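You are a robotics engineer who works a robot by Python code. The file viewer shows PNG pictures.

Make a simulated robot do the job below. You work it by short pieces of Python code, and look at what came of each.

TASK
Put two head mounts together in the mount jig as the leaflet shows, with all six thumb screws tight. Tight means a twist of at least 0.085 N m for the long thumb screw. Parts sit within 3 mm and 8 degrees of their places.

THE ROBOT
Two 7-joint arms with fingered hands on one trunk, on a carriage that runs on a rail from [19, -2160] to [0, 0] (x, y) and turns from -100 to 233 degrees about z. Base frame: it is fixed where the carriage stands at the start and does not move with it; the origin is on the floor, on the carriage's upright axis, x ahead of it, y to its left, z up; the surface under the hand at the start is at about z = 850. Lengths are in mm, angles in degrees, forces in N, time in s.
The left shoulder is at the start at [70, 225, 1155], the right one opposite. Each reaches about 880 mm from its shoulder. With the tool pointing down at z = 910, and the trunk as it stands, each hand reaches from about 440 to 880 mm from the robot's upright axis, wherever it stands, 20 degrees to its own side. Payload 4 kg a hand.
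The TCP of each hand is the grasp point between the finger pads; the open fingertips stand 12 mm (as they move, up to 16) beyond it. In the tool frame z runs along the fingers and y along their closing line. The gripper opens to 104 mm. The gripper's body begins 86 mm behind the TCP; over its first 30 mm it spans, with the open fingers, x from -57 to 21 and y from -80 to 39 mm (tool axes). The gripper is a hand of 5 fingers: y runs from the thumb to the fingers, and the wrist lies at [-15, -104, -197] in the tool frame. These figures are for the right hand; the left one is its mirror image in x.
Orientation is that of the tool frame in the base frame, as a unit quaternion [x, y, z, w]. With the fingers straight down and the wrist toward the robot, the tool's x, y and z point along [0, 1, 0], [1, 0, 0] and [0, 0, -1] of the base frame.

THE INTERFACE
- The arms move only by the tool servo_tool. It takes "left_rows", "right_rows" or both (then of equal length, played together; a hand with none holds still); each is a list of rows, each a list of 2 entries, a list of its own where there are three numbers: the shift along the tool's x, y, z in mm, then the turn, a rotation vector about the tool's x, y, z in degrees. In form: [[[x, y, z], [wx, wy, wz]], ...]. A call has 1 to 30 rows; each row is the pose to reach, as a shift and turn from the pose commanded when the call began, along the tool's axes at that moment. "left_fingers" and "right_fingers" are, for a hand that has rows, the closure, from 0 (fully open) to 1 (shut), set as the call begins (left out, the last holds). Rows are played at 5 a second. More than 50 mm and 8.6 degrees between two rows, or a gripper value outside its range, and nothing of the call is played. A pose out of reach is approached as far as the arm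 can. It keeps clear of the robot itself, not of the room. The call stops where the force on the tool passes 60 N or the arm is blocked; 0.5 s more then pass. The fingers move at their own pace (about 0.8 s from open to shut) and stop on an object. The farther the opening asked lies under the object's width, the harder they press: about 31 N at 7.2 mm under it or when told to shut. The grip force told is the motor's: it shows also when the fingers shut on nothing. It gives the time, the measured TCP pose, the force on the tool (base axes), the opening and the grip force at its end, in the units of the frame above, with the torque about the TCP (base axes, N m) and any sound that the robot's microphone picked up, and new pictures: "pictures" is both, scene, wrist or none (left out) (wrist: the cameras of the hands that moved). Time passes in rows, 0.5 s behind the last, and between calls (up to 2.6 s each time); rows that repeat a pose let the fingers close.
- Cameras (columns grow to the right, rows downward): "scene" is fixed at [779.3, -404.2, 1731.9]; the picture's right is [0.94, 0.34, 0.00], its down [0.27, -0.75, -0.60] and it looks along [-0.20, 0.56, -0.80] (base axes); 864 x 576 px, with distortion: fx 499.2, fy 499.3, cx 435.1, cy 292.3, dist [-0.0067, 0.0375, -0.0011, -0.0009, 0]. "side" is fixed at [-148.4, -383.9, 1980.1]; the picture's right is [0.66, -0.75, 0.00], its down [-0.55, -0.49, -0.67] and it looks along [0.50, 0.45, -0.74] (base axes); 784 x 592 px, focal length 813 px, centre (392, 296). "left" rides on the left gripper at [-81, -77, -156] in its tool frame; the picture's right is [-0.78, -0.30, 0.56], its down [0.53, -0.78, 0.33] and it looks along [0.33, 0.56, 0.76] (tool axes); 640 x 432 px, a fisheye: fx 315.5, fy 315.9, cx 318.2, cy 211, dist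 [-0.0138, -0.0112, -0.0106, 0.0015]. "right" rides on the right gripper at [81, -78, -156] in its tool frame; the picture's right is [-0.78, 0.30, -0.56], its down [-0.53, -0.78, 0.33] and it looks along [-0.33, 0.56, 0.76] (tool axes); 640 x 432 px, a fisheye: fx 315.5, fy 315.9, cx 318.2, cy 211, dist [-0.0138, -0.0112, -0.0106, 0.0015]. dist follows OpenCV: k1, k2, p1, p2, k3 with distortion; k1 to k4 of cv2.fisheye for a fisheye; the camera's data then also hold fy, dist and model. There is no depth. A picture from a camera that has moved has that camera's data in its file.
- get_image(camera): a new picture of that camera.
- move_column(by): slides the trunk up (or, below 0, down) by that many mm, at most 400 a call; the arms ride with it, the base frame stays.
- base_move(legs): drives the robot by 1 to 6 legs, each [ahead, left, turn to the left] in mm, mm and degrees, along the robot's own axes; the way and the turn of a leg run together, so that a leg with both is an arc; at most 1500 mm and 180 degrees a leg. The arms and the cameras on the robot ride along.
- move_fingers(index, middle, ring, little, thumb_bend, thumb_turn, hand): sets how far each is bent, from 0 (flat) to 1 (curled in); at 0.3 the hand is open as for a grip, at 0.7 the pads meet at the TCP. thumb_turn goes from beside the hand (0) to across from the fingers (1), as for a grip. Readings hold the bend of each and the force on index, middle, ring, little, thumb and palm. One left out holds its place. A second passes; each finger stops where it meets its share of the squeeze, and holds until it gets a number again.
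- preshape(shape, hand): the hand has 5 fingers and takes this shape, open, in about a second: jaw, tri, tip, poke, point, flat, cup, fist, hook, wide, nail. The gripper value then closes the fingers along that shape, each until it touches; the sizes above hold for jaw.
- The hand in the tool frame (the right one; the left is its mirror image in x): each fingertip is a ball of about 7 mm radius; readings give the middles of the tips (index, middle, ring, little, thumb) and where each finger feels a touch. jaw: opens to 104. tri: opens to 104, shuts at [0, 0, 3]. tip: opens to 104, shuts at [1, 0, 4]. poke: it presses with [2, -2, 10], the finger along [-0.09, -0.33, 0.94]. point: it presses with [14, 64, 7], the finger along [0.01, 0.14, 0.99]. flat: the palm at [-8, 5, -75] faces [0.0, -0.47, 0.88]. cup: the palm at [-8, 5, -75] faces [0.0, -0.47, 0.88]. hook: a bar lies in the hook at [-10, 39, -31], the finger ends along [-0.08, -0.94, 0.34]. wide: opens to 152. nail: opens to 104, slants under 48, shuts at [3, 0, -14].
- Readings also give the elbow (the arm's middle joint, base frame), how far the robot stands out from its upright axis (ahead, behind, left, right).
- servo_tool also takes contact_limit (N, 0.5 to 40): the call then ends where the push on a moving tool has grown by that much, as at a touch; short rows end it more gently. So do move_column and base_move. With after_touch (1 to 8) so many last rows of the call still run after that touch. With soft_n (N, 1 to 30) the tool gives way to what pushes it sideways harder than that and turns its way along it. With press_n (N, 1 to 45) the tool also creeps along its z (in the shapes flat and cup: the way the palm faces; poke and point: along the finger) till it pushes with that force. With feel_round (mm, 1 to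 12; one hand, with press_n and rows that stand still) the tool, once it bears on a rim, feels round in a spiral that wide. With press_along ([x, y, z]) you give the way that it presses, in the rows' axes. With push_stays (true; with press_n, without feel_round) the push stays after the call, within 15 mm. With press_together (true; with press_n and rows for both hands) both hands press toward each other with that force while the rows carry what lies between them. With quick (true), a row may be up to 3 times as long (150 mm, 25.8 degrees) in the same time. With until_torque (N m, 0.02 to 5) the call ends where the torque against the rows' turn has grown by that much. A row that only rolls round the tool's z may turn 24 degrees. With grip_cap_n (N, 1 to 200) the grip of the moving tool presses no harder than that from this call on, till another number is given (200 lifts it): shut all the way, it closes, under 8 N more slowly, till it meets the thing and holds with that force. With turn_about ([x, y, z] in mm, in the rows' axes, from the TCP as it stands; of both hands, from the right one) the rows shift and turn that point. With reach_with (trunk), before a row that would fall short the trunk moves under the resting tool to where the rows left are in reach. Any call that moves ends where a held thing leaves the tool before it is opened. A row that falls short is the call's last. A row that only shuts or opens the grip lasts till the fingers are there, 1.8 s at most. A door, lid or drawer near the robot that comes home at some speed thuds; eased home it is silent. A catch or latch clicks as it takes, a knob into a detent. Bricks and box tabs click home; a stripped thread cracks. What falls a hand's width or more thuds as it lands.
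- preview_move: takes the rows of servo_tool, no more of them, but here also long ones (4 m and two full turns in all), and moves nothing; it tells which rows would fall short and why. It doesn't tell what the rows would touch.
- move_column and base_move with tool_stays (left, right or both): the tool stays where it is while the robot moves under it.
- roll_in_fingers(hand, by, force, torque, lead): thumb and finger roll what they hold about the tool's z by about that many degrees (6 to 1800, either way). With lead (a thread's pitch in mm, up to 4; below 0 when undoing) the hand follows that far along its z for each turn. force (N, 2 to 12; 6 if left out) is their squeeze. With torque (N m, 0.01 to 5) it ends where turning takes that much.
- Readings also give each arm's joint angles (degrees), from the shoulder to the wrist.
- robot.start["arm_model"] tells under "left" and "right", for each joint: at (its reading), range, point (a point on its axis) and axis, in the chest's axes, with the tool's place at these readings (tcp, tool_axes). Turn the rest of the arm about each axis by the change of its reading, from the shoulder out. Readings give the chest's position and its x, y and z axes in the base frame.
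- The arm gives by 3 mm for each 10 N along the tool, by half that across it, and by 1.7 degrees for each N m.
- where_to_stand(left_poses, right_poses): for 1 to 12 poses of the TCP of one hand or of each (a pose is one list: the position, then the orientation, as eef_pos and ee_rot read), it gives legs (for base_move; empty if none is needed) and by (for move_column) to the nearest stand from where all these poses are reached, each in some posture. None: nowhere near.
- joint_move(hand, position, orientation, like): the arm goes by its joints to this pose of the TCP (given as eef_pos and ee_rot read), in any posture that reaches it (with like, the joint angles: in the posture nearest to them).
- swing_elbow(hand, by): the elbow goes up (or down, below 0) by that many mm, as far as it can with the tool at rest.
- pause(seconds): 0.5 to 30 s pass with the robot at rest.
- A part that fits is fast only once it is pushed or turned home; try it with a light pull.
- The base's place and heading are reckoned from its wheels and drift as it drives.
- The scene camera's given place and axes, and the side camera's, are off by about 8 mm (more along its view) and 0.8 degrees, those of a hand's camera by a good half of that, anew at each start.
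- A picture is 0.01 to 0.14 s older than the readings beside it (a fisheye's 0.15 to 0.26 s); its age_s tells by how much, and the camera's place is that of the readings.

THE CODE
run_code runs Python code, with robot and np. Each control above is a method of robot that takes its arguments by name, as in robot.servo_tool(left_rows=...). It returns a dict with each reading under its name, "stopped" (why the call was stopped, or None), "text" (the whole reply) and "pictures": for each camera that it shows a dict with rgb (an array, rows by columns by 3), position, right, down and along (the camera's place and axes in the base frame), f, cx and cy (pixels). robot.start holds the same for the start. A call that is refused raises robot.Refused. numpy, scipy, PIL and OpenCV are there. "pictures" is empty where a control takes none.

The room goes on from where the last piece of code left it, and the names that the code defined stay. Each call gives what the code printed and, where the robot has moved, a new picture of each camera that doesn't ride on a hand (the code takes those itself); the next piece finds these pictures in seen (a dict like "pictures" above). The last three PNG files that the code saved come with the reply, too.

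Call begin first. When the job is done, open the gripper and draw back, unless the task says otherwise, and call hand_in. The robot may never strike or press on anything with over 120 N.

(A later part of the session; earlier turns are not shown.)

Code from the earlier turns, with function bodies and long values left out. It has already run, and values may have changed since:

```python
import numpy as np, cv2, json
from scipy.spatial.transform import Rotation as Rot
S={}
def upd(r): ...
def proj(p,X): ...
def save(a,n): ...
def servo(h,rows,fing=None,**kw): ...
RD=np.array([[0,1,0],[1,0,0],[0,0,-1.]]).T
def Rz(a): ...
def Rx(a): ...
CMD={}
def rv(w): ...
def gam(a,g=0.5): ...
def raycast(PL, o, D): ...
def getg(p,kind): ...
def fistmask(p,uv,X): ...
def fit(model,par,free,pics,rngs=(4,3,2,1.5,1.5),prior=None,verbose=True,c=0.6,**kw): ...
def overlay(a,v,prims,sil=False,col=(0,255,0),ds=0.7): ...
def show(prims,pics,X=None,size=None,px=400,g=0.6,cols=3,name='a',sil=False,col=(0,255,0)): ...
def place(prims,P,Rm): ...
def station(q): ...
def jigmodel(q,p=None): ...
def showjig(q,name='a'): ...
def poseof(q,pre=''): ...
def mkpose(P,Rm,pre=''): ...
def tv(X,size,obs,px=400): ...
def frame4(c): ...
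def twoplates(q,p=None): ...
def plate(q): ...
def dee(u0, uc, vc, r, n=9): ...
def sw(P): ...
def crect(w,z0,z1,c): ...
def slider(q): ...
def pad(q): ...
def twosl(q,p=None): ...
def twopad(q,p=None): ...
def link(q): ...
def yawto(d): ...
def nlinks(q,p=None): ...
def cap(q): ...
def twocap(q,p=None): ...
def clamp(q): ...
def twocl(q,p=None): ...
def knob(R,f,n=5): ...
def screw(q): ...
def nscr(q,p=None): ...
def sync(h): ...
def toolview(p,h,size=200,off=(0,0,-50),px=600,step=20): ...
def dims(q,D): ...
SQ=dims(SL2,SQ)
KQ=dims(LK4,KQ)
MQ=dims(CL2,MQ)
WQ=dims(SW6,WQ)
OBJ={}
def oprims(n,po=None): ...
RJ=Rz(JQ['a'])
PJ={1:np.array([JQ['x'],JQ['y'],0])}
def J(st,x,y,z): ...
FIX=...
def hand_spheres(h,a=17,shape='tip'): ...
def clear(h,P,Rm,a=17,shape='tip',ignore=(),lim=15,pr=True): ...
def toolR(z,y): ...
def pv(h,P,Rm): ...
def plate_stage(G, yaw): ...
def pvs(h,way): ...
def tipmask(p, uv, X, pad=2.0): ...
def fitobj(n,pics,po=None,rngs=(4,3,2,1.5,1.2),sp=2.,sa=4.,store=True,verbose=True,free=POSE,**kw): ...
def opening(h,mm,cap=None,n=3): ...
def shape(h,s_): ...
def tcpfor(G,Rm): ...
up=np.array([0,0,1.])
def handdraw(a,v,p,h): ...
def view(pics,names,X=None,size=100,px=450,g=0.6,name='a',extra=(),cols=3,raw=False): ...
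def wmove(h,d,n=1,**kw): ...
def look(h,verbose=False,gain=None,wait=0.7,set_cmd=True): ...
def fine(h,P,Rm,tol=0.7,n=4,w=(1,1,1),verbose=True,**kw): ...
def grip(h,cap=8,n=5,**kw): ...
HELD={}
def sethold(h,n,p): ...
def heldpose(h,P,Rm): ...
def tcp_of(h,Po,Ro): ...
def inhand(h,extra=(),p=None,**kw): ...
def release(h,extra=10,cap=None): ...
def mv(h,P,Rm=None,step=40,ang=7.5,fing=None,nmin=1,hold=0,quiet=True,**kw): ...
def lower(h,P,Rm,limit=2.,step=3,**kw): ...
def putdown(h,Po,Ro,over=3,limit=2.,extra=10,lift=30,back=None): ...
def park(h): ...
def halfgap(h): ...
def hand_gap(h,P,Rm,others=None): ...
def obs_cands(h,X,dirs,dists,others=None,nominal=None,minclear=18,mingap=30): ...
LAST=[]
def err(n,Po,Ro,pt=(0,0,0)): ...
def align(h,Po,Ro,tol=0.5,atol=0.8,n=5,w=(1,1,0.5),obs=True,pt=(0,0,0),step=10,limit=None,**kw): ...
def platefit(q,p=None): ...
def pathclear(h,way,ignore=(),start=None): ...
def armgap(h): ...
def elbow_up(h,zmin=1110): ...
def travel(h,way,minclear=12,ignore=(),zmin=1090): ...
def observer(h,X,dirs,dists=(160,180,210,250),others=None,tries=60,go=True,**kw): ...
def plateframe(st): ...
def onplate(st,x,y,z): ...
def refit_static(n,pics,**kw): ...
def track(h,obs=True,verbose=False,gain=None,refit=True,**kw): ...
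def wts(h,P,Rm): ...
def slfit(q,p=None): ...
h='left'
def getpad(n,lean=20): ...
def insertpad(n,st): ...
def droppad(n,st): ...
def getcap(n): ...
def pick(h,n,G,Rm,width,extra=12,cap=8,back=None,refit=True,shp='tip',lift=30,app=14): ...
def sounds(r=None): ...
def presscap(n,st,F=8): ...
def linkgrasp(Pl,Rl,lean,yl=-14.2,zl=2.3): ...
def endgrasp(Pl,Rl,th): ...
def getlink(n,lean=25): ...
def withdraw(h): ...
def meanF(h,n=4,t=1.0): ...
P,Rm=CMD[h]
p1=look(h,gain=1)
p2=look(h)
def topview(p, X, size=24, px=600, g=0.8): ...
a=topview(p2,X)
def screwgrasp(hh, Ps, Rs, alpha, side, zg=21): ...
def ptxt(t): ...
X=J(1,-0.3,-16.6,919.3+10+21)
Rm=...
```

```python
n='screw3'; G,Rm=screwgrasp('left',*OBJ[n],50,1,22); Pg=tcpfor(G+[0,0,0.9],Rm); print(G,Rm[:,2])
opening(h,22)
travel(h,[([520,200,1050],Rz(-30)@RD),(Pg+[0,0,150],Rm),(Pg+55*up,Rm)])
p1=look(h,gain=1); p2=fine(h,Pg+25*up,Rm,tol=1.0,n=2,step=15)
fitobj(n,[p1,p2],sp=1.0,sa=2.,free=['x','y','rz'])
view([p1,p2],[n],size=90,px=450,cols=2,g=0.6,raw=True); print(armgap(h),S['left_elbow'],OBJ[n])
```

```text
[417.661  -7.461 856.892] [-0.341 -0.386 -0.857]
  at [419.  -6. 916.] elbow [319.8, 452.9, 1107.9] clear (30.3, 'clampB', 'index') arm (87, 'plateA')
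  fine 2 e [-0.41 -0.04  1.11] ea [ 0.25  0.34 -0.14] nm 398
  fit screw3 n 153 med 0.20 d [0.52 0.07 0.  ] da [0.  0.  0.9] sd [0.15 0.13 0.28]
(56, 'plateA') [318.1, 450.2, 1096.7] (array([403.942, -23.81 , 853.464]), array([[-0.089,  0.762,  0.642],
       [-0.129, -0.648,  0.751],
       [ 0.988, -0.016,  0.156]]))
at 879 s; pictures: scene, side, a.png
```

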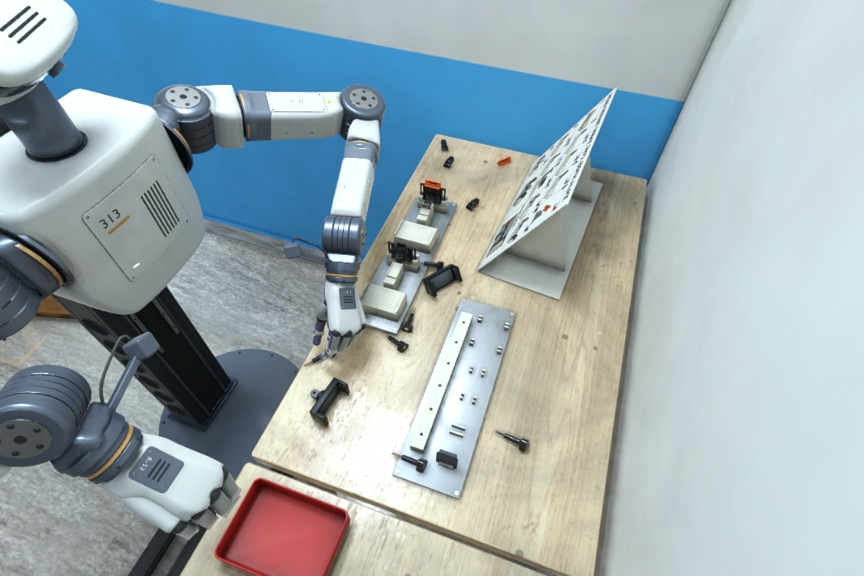

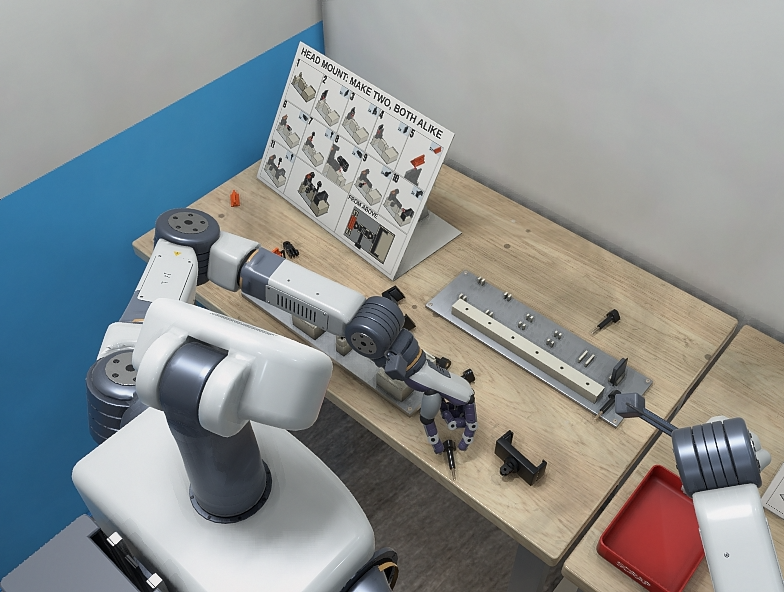

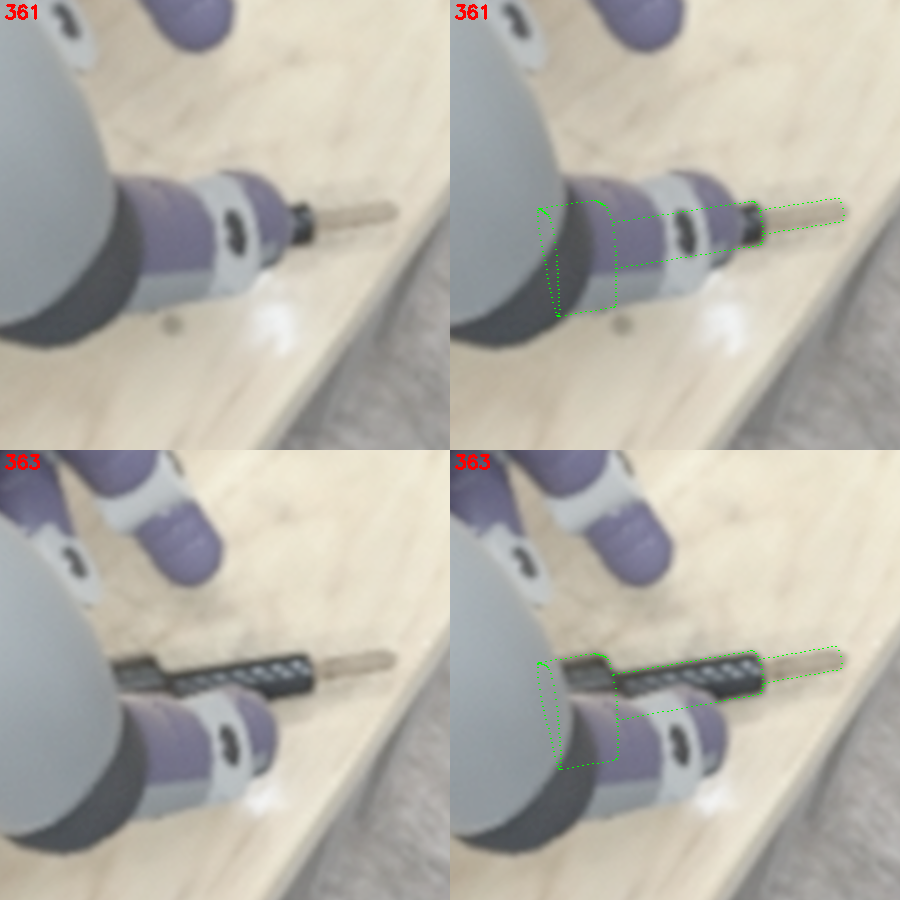

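```python
def pickscrew(h,n,alpha,side,zg=22,cap=9,dz=0.9,wide=20,lift=35):
    G,Rm=screwgrasp(h,*OBJ[n],alpha,side,zg); Pg=tcpfor(G+[0,0,dz],Rm); opening(h,wide)
    fine(h,Pg+9*up,Rm,tol=0.9,n=2,step=10)
    r=mv(h,Pg,Rm,step=2.5,contact_limit=2.5); p=look(h,gain=1 if r['stopped'] else None); e=p['Pt']-Pg; print('  at grasp e',np.round(e,2),S[h+'_wrist_force'],S[h+'_fingertips'][0],S[h+'_fingertips'][4])
    if np.linalg.norm(e[:2])>1.0 or (e[2]>0.8 and not r['stopped']): p=fine(h,Pg+[0,0,max(0,e[2]) if r['stopped'] else 0],Rm,tol=0.8,n=3,contact_limit=2.5)
    grip(h,cap); p=look(h); sethold(h,n,p); print('  G rel',np.round(p['Pt']-Pg,2))
    wmove(h,[0,0,8],2); wmove(h,[0,0,lift-8]); p=inhand(h,sp=1.,sa=3.); print('  open',S[h+'_opening'],S[h+'_finger forces']); return p
p=pickscrew(h,'screw3',50,1)
view([p],['screw3'],size=90,px=500,cols=2,g=0.6,raw=True); print(HELD)
```

```text
fine 2 e [0.36 0.06 0.36] ea [ 0.12 -0.06  0.28] nm 429
  [resync] err 1.9 mm 0.4 deg pos [420.8  -6.5 861.6] F [0.3, -0.1, -0.2] T [-0.01, 0.03, -0.02] stopped in row 4 (left hand): the force on the tool changed by as much as was asked; the commanded p
  at grasp e [1.24 0.35 2.25] [0.3, 0.4, -0.3] [-1.5, 17.0, 3.7] [0.0, -16.6, 2.9]
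  fine 1 e [ 0.36 -0.01 -0.04] ea [-0.37 -0.24 -0.23] nm 432
  grip open 5.3 force 3.8 ff [3.9, 0.0, 0.0, 0.0, 3.8, 0.0] F [0.2, -0.8, 0.0] tips [-0.4  8.5  3.9] [ -0.1 -12.6   3. ] None
  G rel [ 0.33 -0.1   2.25]
  fit screw3 n 75 med 0.16 d [-0.47 -0.06 -0.15] da [ 0.4 -1.6 -2. ] sd [0.3  0.46 0.88 2.51 2.38 1.35]
  open 5.3 [4.1, 0.1, 0.0, 0.0, 3.9, 0.0]
{'left': ('screw3', array([-15.299,  -0.961,  20.949]), array([[-0.662, -0.021,  0.749],
       [ 0.002,  1.   ,  0.03 ],
       [-0.749,  0.021, -0.662]]))}
at 890 s; pictures: scene, side, a.png
```

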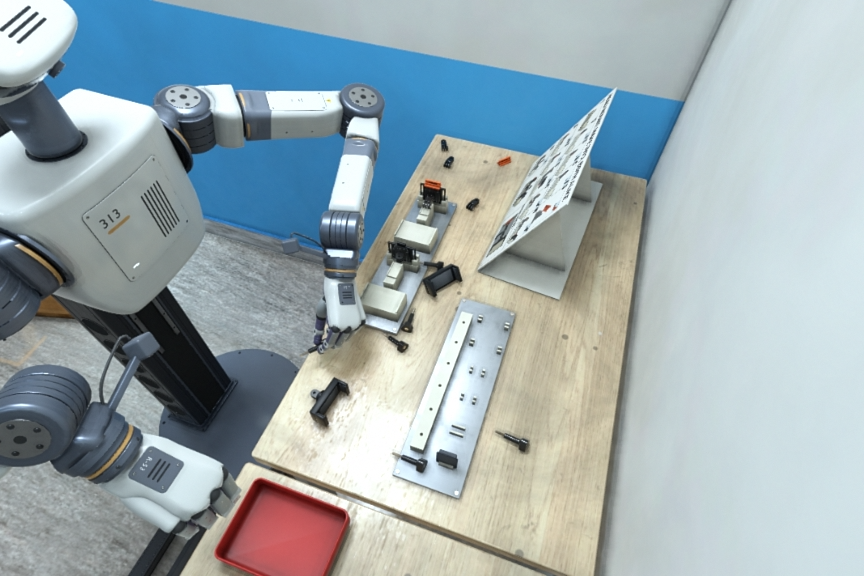

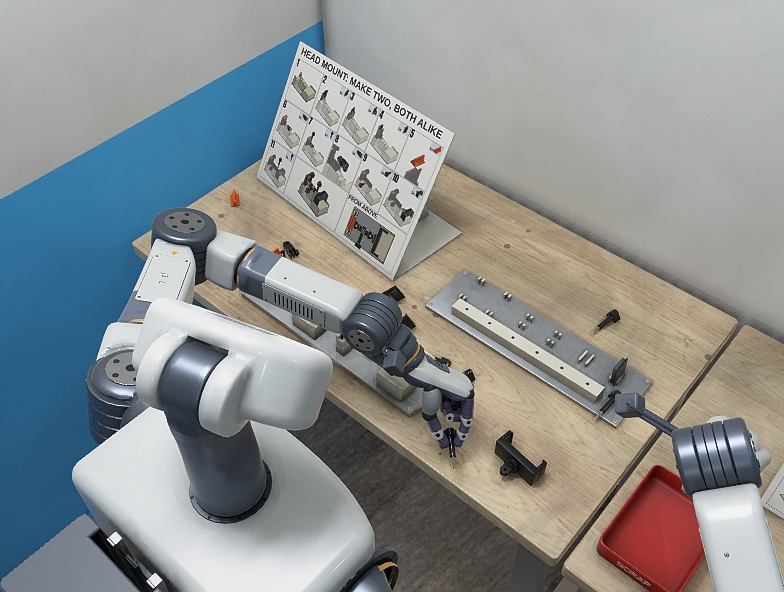

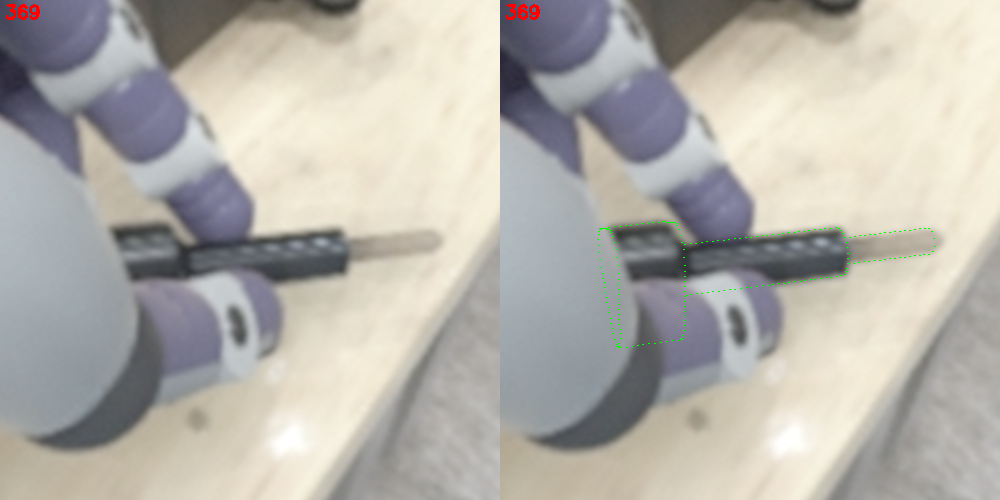

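```python
n='screw3'; P0,R0_=CMD[h]
Pdown=P0-35*up
fine(h,Pdown+5*up,R0_,tol=1,n=2,step=10)
r=mv(h,Pdown-1.0*up,R0_,step=1.5,contact_limit=2); p=look(h,gain=1); print(p['Pt']-Pdown)
OBJ[n]=heldpose(h,p['Pt'],p['Rt']); opening(h,14); HELD.pop(h); p=look(h); fitobj(n,[p],free=['x','y','rz'],sp=1,sa=2); print(OBJ[n][0])
r=servo(h,[[[0,0,0],[0,0,0]]]*4,press_n=1.5,press_along=(R0_.T@-up).tolist()); p=look(h,gain=1); print(r['stopped'],p['Pt']-Pdown,S[h+'_wrist_force'],S[h+'_finger forces'],S[h+'_fingertips'])
T=np.array(S[h+'_fingertips'])[[0,4]]@p['Rt'].T+p['Pt']; print(T)
view([p],['screw3'],size=90,px=500,cols=2,g=0.6,raw=True)
```

```text
fine 1 e [-0.48 -0.29 -0.29] ea [-0.03  0.   -0.01] nm 416
[-0.279 -0.223 -0.24 ]
  fit screw3 n 93 med 0.17 d [-0.01  0.09 -0.  ] da [ 0.   0.  -0.3] sd [0.18 0.17 0.37]
[402.703 -23.642 852.702]
None [-0.45   0.124 -0.4  ] [-0.1, 0.2, 2.6] [0.0, 0.0, 0.0, 0.0, 2.7, 0.0] [[-0.8, 13.6, 4.4], [8.7, -3.2, -54.5], [24.2, -6.2, -62.9], [36.6, -6.7, -67.8], [-0.8, -16.2, 3.2]]
[[427.276 -17.03  859.286]
 [405.112   2.907 860.141]]
at 898 s; pictures: scene, side, a.png
```

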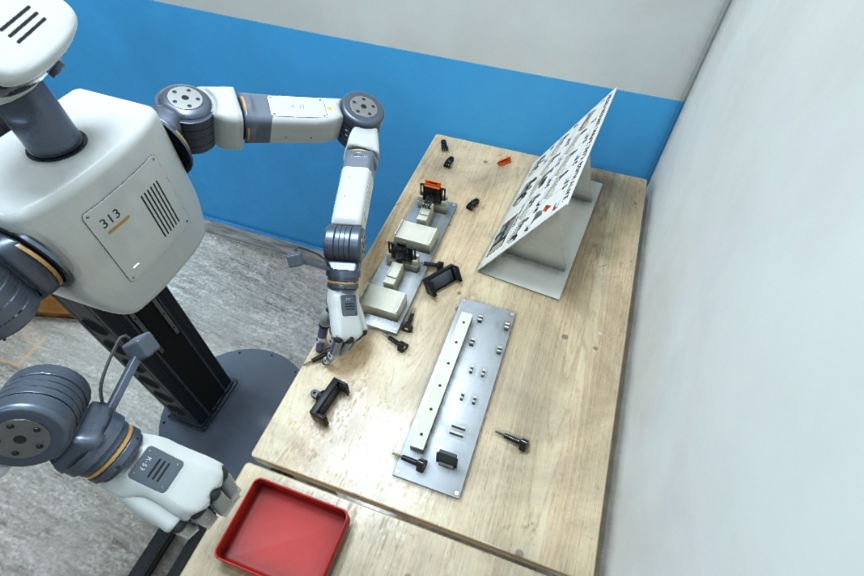

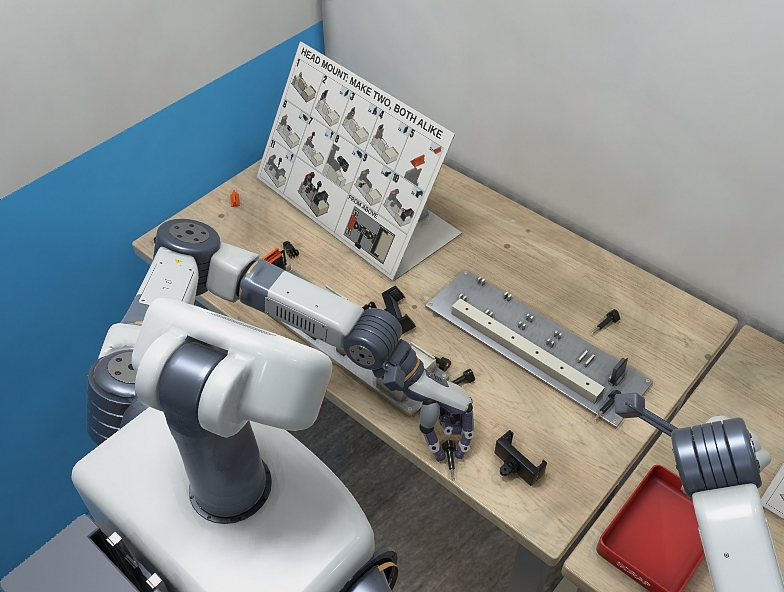

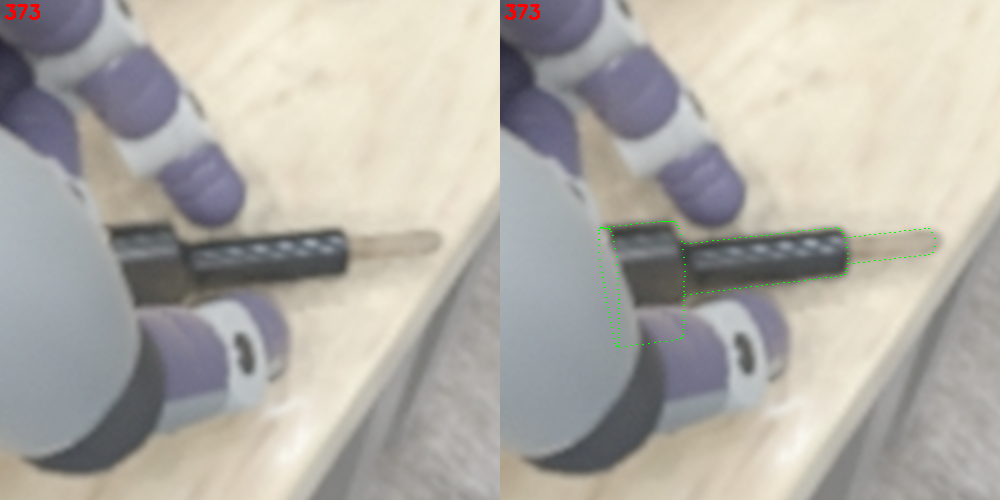

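```python
print(r['text'])
tt=[t for t in r.get('left_touch',[]) if t]; print(np.array(tt)@p['Rt'].T+p['Pt'])
print(OBJ[n][0]+OBJ[n][1][:,2]*22)
```

```text
time: 897.2
left_eef_pos: [418.4, -7.4, 862.2]
left_ee_rot: [0.876, 0.401, -0.244, 0.116]
left_wrist_force: [-0.8, 0.9, 3.1]
left_mean force: [0.13, 0.2, 2.05]
left_wrist_torque: [0.03, 0.04, -0.02]
left_opening: 13.3
left_grip_force: 0.0
left_shape: tip
left_bend: [0.64, 0.98, 1.0, 1.0, 0.63, 1.0]
left_finger forces: [0.3, 0.0, 0.1, 0.1, 2.5, 0.1]
left_fingertips: [[-1.6, 12.4, 4.7], [8.7, -3.2, -54.5], [24.2, -6.2, -62.9], [36.6, -6.7, -67.8], [-0.4, -16.5, 3.3]]
left_touch: [-, -, -, -, [4.4, -17.9, 10.8]]
left_joint angles: [70.4, 44.4, -92.8, 117.0, 70.7, -34.7, 43.7]
left_elbow: [314.5, 446.1, 1076.9]
right_eef_pos: [480.4, -330.0, 1080.0]
right_ee_rot: [0.706, 0.708, -0.001, 0.001]
right_wrist_force: [0.4, 0.3, 0.7]
right_mean force: [0.07, 0.11, -0.07]
right_wrist_torque: [0.02, 0.02, 0.01]
right_opening: 17.9
right_grip_force: 0.1
right_shape: tip
right_bend: [0.62, 0.93, 0.95, 0.96, 0.63, 1.0]
right_finger forces: [0.0, 0.0, 0.1, 0.0, 0.1, 0.1]
right_fingertips: [[1.3, 17.1, 4.9], [-8.2, -3.7, -47.5], [-25.3, -6.8, -56.7], [-35.8, -8.5, -62.4], [-0.5, -17.8, 2.6]]
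right_joint angles: [97.7, 78.6, -76.1, 123.3, -102.9, 80.7, -135.3]
right_elbow: [154.2, -553.4, 1179.2]
left joints allow a turn about the tool's z of: [10.0, -140.0]
trunk travel left (down, up): [-657.0, 283.0]
robot x, y, heading: [-0.7, -0.2, -0.2]
stands out: [524.0, 228.0, 514.0, 2381.0]
chest position: [0.5, -1.0, 1163.1]
chest axes: [[1.0, 0.0, 0.0003], [0.0, 1.0, -0.0001], [-0.0003, 0.0001, 1.0]]
[[404.2     4.372 850.937]]
[417.393  -7.747 856.647]
at 898 s; pictures: none, as the robot has not moved
```

```python
def tipsW(h,p): return np.array(S[h+'_fingertips'])[[0,4]]@p['Rt'].T+p['Pt']
P0,R0_=CMD[h]; T=tipsW(h,p); ax=np.cross(up,T[0]-T[1]); ax/=np.linalg.norm(ax); Rr=rv(ax*3.5)
P1=T[1]+Rr@(P0-T[1]); R1=Rr@R0_
print((np.array(S[h+'_fingertips'])[[0,4]]@R1.T+P1))
mv(h,P1+2*up,R1,nmin=2); look(h,gain=1); fine(h,P1+1.0*up,R1,tol=0.6,n=2)
r=servo(h,[[[0,0,0],[0,0,0]]]*4,press_n=1.2,press_along=(R1.T@-up).tolist()); p=look(h,gain=1); print(r['stopped'],tipsW(h,p),S[h+'_wrist_force'],S[h+'_finger forces'])
grip(h,9); p=look(h,gain=1); print(tipsW(h,p)); sethold(h,n,p)
wmove(h,[0,0,8],2); wmove(h,[0,0,27]); p=inhand(h,sp=1.,sa=3.); print('  open',S[h+'_opening'],S[h+'_finger forces'],HELD,S[h+'_fingertips'])
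view([p],['screw3'],size=90,px=500,cols=2,g=0.6,raw=True)
```

```text
[[427.196 -16.957 857.467]
 [405.112   2.907 860.141]]
  fine 2 e [-0.01  0.17  0.42] ea [-0.02  0.12  0.04] nm 534
None [[428.679 -17.677 859.117]
 [406.327   1.849 862.082]] [-0.6, 0.0, 1.1] [2.0, 0.0, 0.0, 0.1, 0.1, 0.0]
  grip open 6.2 force 9.1 ff [6.8, 0.0, 0.1, 0.0, 6.7, 0.0] F [0.1, 0.6, 0.3] tips [-2.2  8.4  4.2] [  0.4 -11.3   1.8] None
[[422.851 -14.831 860.358]
 [409.805  -1.193 861.156]]
  fit screw3 n 84 med 0.20 d [-0.2  -0.95  0.22] da [-0.4 -1.   0.3] sd [0.31 0.44 0.9  2.61 2.6  1.2 ]
  open 7.2 [3.4, 0.0, 0.0, 0.0, 3.1, 0.1] {'left': ('screw3', array([-15.706,  -0.07 ,  21.758]), array([[-0.666, -0.064,  0.743],
       [-0.078,  0.997,  0.016],
       [-0.742, -0.048, -0.669]]))} [[-1.8, 9.2, 4.0], [7.7, -2.8, -56.4], [24.6, -4.0, -63.1], [35.2, -6.7, -67.7], [-1.1, -11.8, 3.0]]
at 908 s; pictures: scene, side, a.png
```

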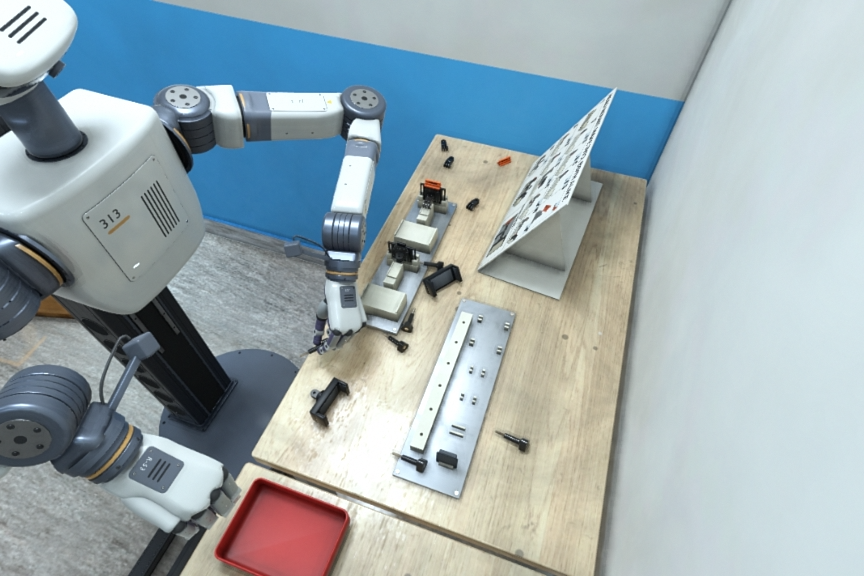

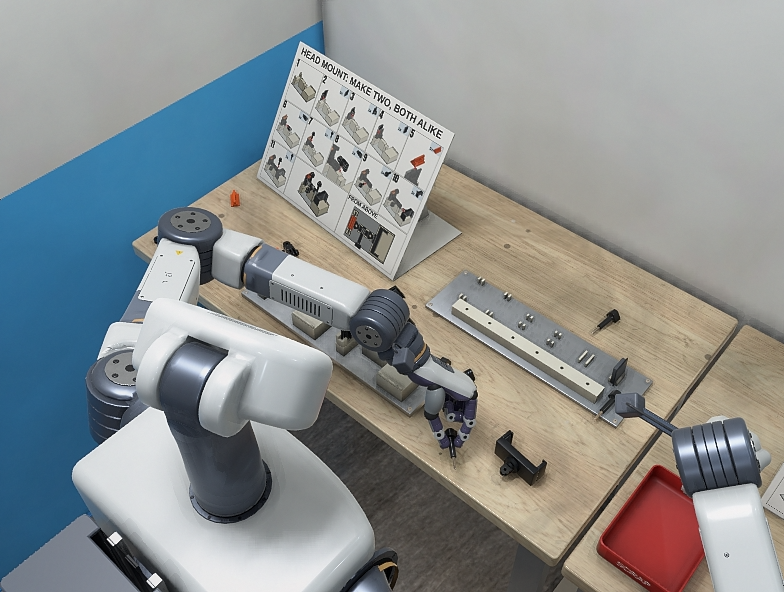

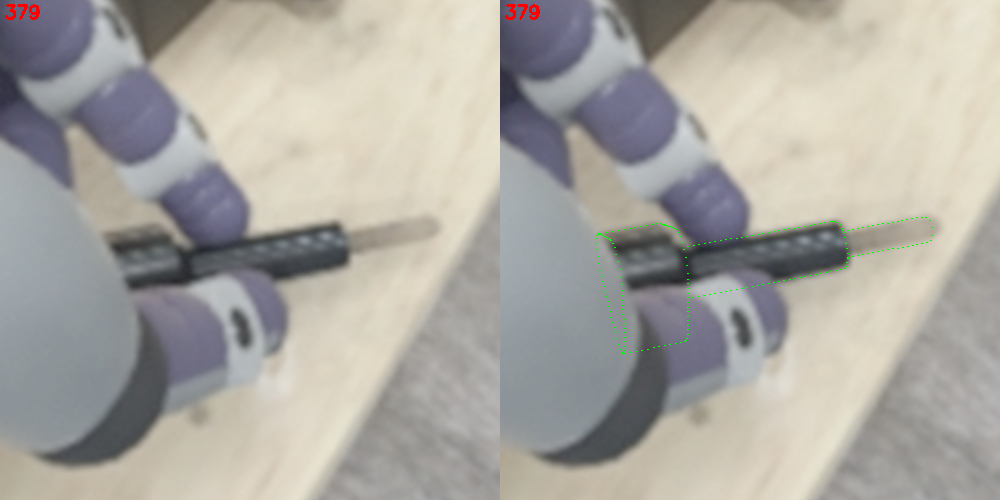

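```python
P0,R0_=CMD[h]; Pdown=P0-35*up
fine(h,Pdown+4*up,R0_,tol=1,n=2,step=10)
r=mv(h,Pdown-1.0*up,R0_,step=1.5,contact_limit=2); p=look(h,gain=1); print(p['Pt']-Pdown)
OBJ[n]=heldpose(h,p['Pt'],p['Rt']); opening(h,13); HELD.pop(h); p=look(h); fitobj(n,[p],free=['x','y','rz'],sp=1,sa=2); print(OBJ[n][0])
P0,R0_=CMD[h]; T=tipsW(h,p); ax=np.cross(up,T[0]-T[1]); ax/=np.linalg.norm(ax); Rr=rv(ax*-4.5); P1=T[0]+Rr@(P0-T[0]); R1=Rr@R0_
mv(h,P1,R1,nmin=2); look(h,gain=1)
r=servo(h,[[[0,0,0],[0,0,0]]]*5,press_n=3,press_along=(R1.T@-up).tolist()); p=look(h,gain=1); print(r['stopped'],tipsW(h,p),S[h+'_wrist_force'],S[h+'_finger forces'],r.get(h+'_touch'))
grip(h,7,n=6,press_n=3,press_along=(R1.T@-up).tolist()); p=look(h,gain=1); print(tipsW(h,p),S[h+'_touch']); sethold(h,n,p)
wmove(h,[0,0,8],2); wmove(h,[0,0,27]); p=inhand(h,sp=1.,sa=3.); print('  open',S[h+'_opening'],S[h+'_finger forces'],HELD,S[h+'_fingertips'],S[h+'_touch'])
view([p],['screw3'],size=90,px=500,cols=2,g=0.6,raw=True)
```

```text
fine 1 e [ 0.14 -0.13 -0.08] ea [ 0.12 -0.39 -0.01] nm 525
  [resync] err 1.1 mm 0.2 deg pos [419.   -7.2 862.5] F [-0.1, 0.8, 1.3] T [-0.01, 0.02, 0.03] stopped in row 4 (left hand): the force on the tool changed by as much as was asked; the commanded p
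[-0.226 -0.254  0.8  ]
  fit screw3 n 81 med 0.19 d [-0.28  0.96  0.  ] da [ 0.   0.  -3.3] sd [0.22 0.19 0.4 ]
[401.771 -23.529 853.165]
None [[426.925 -16.968 860.387]
 [407.003   2.518 860.748]] [0.6, -0.5, 2.9] [0.0, 0.0, 0.0, 0.0, 3.2, 0.0] [None, None, None, None, [5.7, -15.8, 12.1]]
  grip open 3.0 force 7.0 ff [6.6, 0.0, 0.0, 0.0, 8.3, 0.0] F [-0.5, 0.6, 2.3] tips [-2.4  9.4  3.8] [ -0.8 -11.4   2.7] None
[[422.621 -14.876 861.223]
 [408.136   0.173 860.89 ]] [[-1.2, 4.8, 5.0], None, None, None, [-0.2, -7.2, 5.8]]
  fit screw3 n 86 med 0.22 d [-0.59  0.25 -0.4 ] da [-0.  -0.5  0.4] sd [0.31 0.46 0.87 2.26 2.19 1.25]
  open 5.7 [3.7, 0.0, 0.1, 0.0, 3.5, 0.0] {'left': ('screw3', array([-15.386,  -1.414,  21.533]), array([[-0.675, -0.068,  0.735],
       [-0.016,  0.997,  0.078],
       [-0.738,  0.041, -0.674]]))} [[-1.0, 10.2, 5.1], [8.7, -3.6, -54.6], [25.4, -6.0, -62.2], [35.9, -7.6, -67.6], [-0.8, -11.4, 2.7]] [[-0.9, 5.1, 4.2], None, None, None, [0.3, -5.1, 4.8]]
at 923 s; pictures: scene, side, a.png
```

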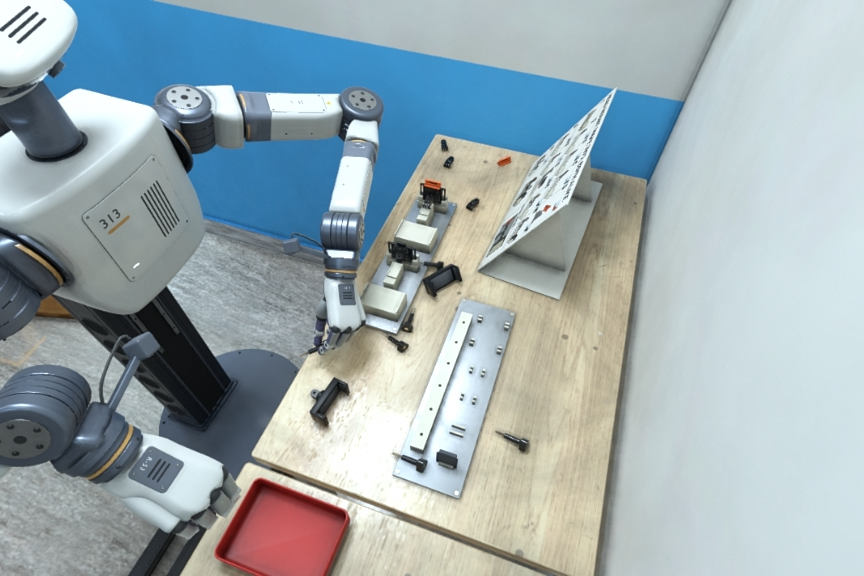

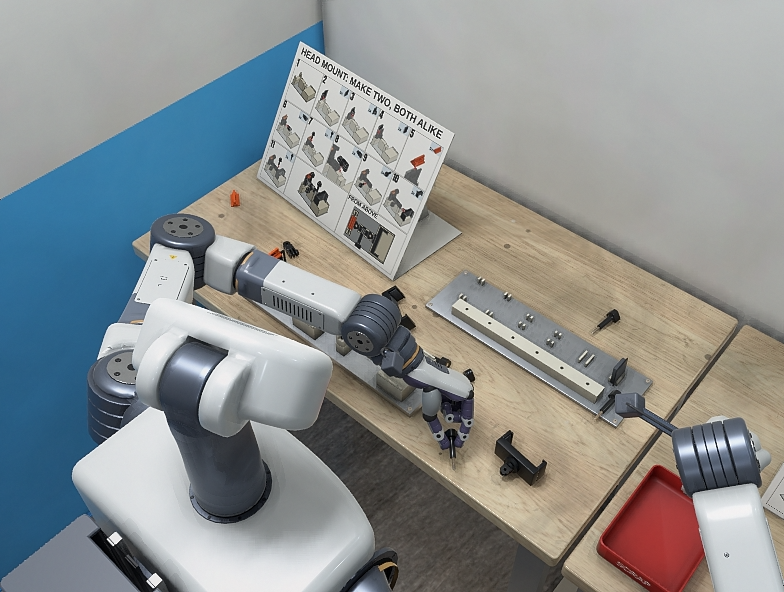

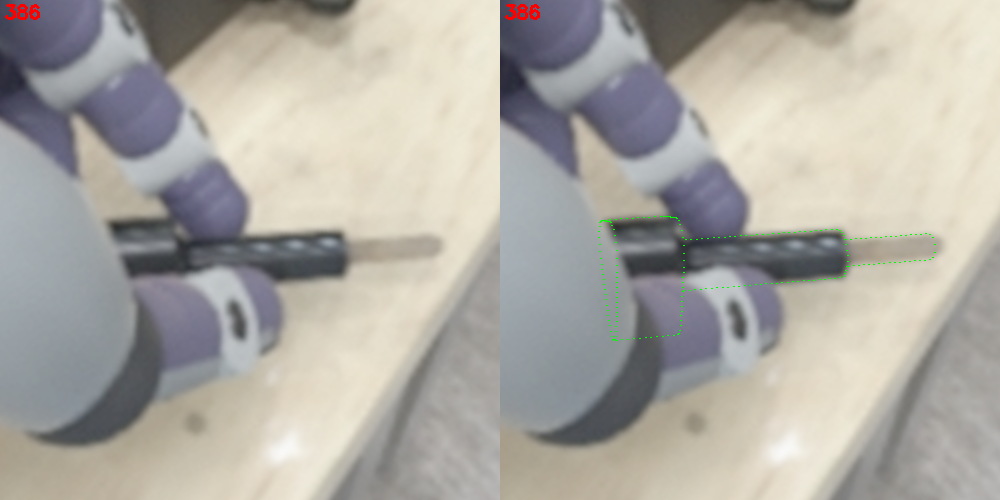

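```python
def upright(h,X,yaw=0):
    # tcp pose such that held screw's axis is up, origin at X, tool y as near as possible to Rz(yaw)@x
    n,t,Q=HELD[h]; a=Q[:,2]; y=np.array([0,1.,0]); y=y-a*(a@y); y/=np.linalg.norm(y)
    A=np.stack([y,np.cross(a,y),a],1); yw=Rz(yaw)@RJ[:,0]; B=np.stack([yw,np.cross(up,yw),up],1); Rm=B@A.T
    return np.array(X,float)-Rm@t,Rm
H0=HELD[h]
P1,R1=upright(h,[480,30,915],-20); print(P1,R1[:,2],clear(h,P1,R1,12,ignore=[n],lim=30))
way=[(np.array([450,10,935.]),CMD[h][1]),(P1,R1)]
print(pvs(h,way),pathclear(h,way))
```

```text
clear []
[477.599  25.04  940.923] [ 0.296  0.677 -0.674] []
ok (99,)
at 923 s; pictures: scene, side
```

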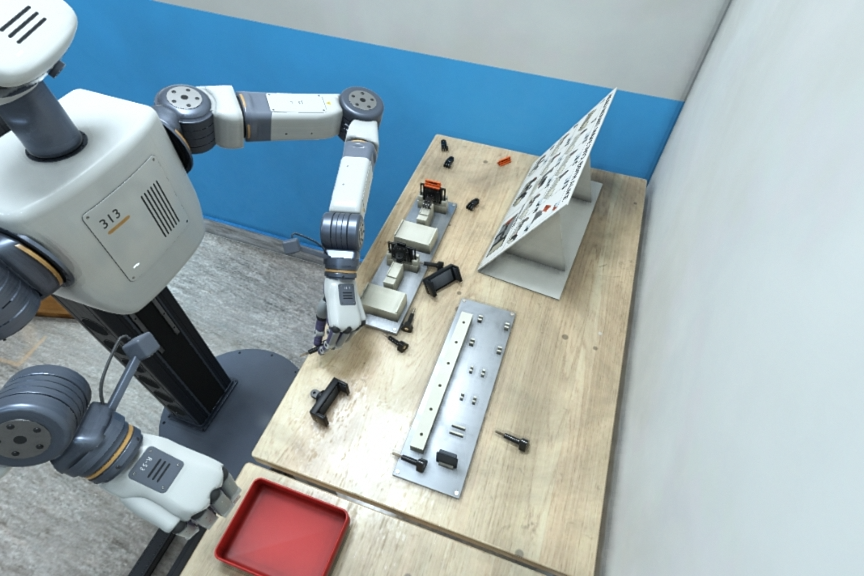

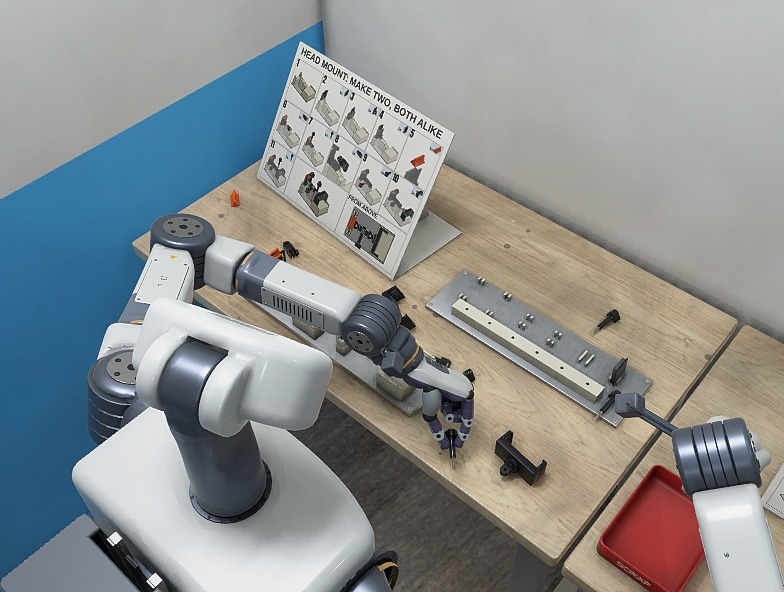

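```python
Pa,Ra=upright(h,J(1,0,-60,990),0); Ph,Rh=upright(h,J(1,-0.3,-19,955),0)
w=Rot.from_matrix(Ra@CMD[h][1].T).as_rotvec(degrees=True); Rmid=rv(w*0.5)@CMD[h][1]
travel(h,[(np.array([450,20,960.]),Rmid)],ignore=[n])
p=look(h,gain=1); inhand(h,p=p,sp=1,sa=2); print(S[h+'_finger forces'],S[h+'_opening'])
travel(h,[(np.array([470,120,1030.]),Rmid),(Pa+[0,0,15],Ra),(Pa,Ra)],ignore=[n])
p2=look(h,gain=1); inhand(h,p=p2,sp=1,sa=2); print(S[h+'_finger forces'],S[h+'_opening'],HELD)
view([p,p2],['screw3'],size=90,px=450,cols=2,g=0.6,raw=True,X=None) if False else None
view([p2],['screw3'],size=130,px=550,cols=2,g=0.6,raw=True,X=OBJ[n][0]+[0,0,-10])
```

```text
at [450.  20. 960.] elbow [382.0, 357.8, 1182.5] clear (34.4, 'clampB', 'index') arm (160, 'capB')
  fit screw3 n 95 med 0.34 d [-0.24  0.26 -0.24] da [ 0.  -1.  -1.2] sd [0.47 0.34 0.84 1.46 1.55 1.28]
[3.1, 0.0, 0.0, 0.1, 2.7, 0.1] 3.6
  [resync] err 6.1 mm 0.4 deg pos [ 475.7  396.4 1032.6] F [-0.1, -1.1, -0.3] T [0.02, -0.02, -0.01] 
  at [ 481.  394. 1016.] elbow [214.3, 534.0, 1183.5] clear (99,) arm (149, 'capB')
  fit screw3 n 74 med 0.23 d [-0.03  0.2   0.  ] da [-0.3 -0.5  0.3] sd [0.43 0.83 0.43 1.68 0.96 1.81]
[2.9, 0.0, 0.0, 0.0, 2.6, 0.0] 2.7 {'left': ('screw3', array([-15.071,  -1.592,  22.019]), array([[-0.677, -0.076,  0.732],
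       [-0.037,  0.997,  0.069],
       [-0.735,  0.02 , -0.678]]))}
at 930 s; pictures: scene, side, a.png
```

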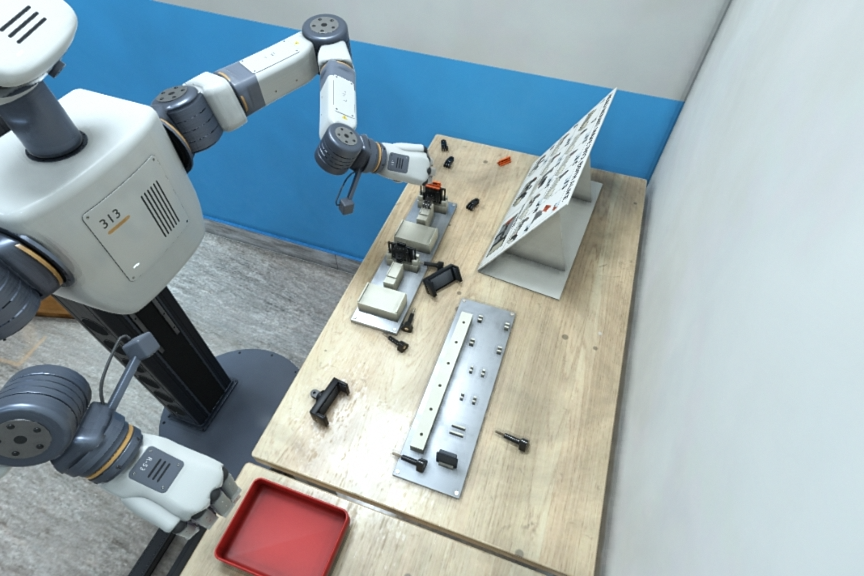

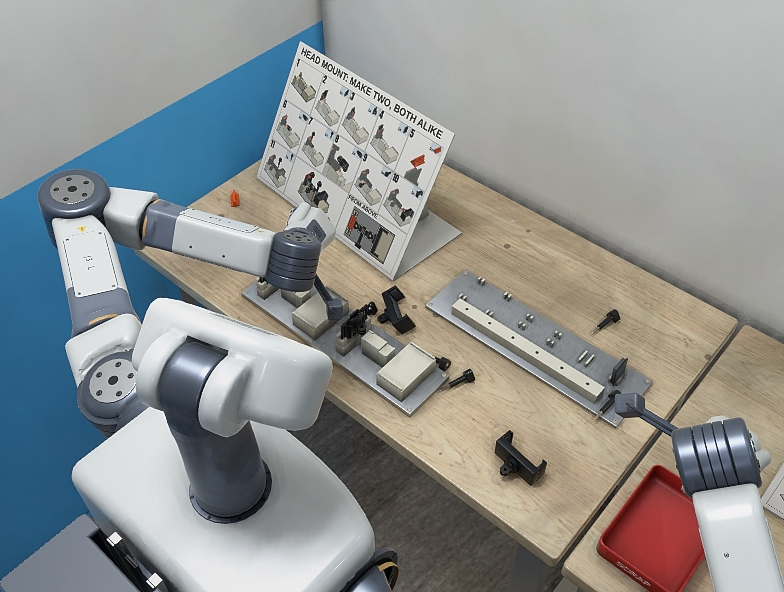

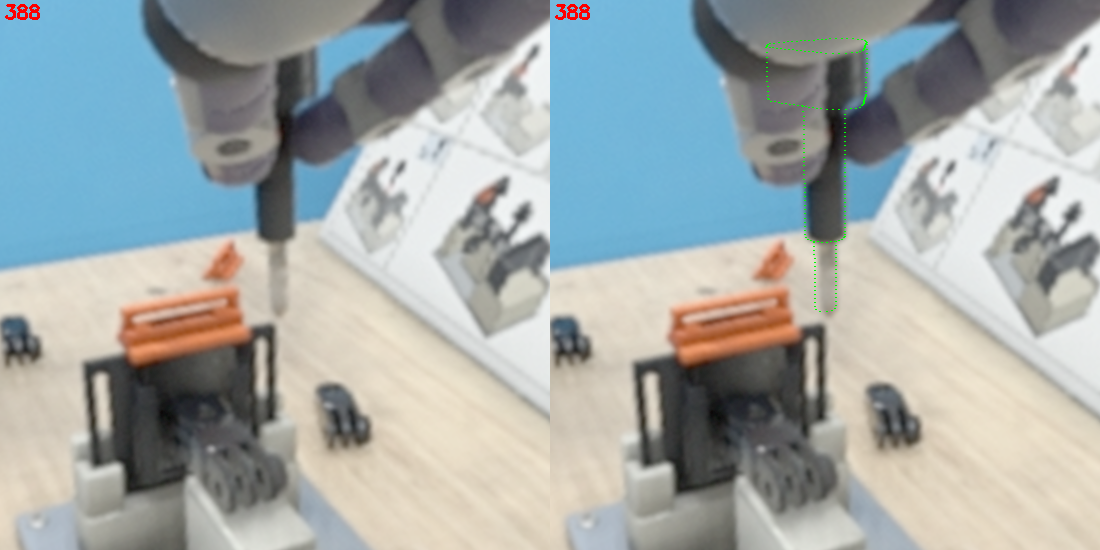

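```python
print(S[h+'_fingertips'],S[h+'_touch'],S[h+'_grip_force'],S[h+'_bend'])
for i in range(3):
    upd(robot.pause(seconds=0.5)); print(S['time'],S[h+'_opening'],S[h+'_fingertips'][0],S[h+'_fingertips'][4],S[h+'_touch'],S[h+'_finger forces'],S[h+'_grip_force'])
```

```text
[[-0.5, 9.1, 3.4], [8.2, -2.3, -54.2], [24.9, -6.3, -60.6], [36.9, -6.9, -67.7], [-1.1, -10.9, 3.2]] [[0.4, 4.3, 5.1], None, None, None, [1.2, -5.5, 4.6]] 3.7 [0.67, 0.97, 0.99, 1.0, 0.69, 1.0]
930.7 2.7 [-0.5, 9.1, 3.4] [-1.1, -10.9, 3.2] [[0.0, 4.0, 5.6], None, None, None, [1.1, -5.2, 5.4]] [3.0, 0.1, 0.0, 0.1, 2.6, 0.0] 3.1
931.2 2.7 [-0.5, 9.1, 3.4] [-1.1, -10.9, 3.2] [[0.7, 3.7, 5.3], None, None, None, [0.7, -5.2, 5.5]] [2.8, 0.0, 0.0, 0.0, 2.6, 0.0] 3.4
931.7 2.7 [-0.5, 9.1, 3.4] [-1.1, -10.9, 3.2] [[0.5, 3.3, 4.2], None, None, None, [1.0, -4.9, 5.3]] [2.9, 0.1, 0.0, 0.0, 2.6, 0.0] 3.0
at 932 s; pictures: scene, side
```

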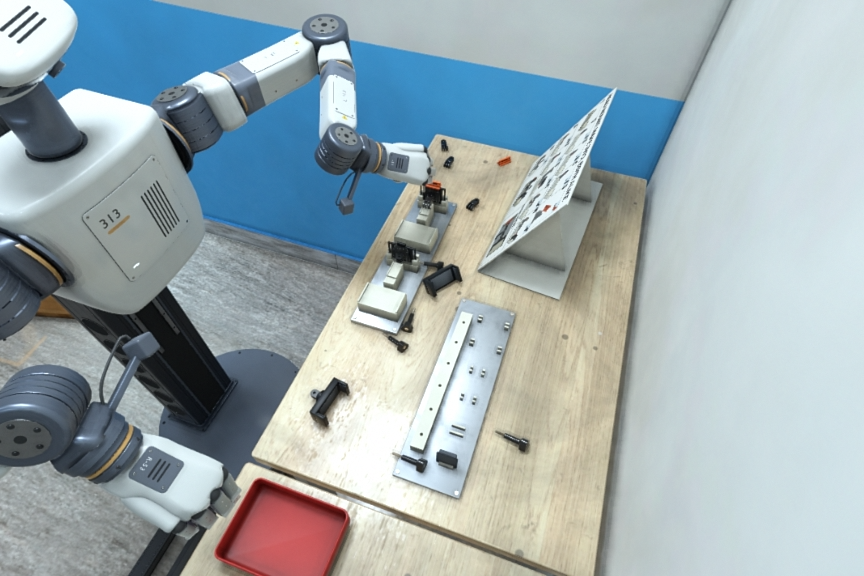

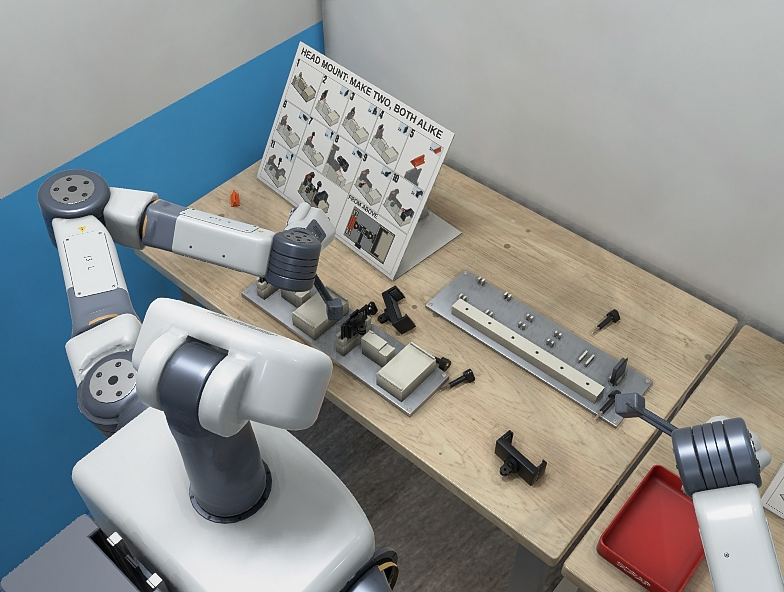

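```python
HOLE=J(1,-0.35,-16.6,919.3)
Ph,Rh=upright(h,HOLE+[0,-1.5,19.5+8],0); mv(h,Ph+[0,-10,20],Rh); mv(h,Ph,Rh,step=10); p=look(h,gain=1)
Pl,Rl=upright(h,HOLE+[0,0,8],0)
way=observer('right',HOLE+[0,0,15],[[0.6,-0.8,0.35],[0.45,-0.9,0.35],[0.6,-0.8,0.6],[0.3,-1,0.4]],dists=(200,240,280,320),others=[CMD[h],(Pl,Rl)],tries=120)
track(h,obs=way is not None,verbose=True); print(S[h+'_finger forces'],S[h+'_touch'])
view(LAST,[n],size=70,px=500,cols=2,g=0.5,raw=True,X=HOLE+[0,0,20])
print(RJ.T@(OBJ[n][0]-19.5*OBJ[n][1][:,2]-HOLE),OBJ[n][1][:,2])
```

```text
observer right try 20 dist 320 P [629. 304. 952.] z [-0.28  0.86 -0.42] y [0.8  0.45 0.4 ] gap 125
  elbow [387.6, -116.7, 1090.0] (27, 'jig')
  fit screw3 n 116 med 0.26 d [-1.17 -1.23  0.02] da [-0.3  1.5  0.8] sd [0.14 0.25 0.35 0.96 0.56 1.75]
[3.0, 0.0, 0.0, 0.0, 2.9, 0.0] [[0.0, 3.3, 5.3], None, None, None, [-0.3, -4.2, 4.3]]
[-0.962 -3.858  8.096] [0.025 0.004 1.   ]
at 943 s; pictures: scene, side, a.png
```

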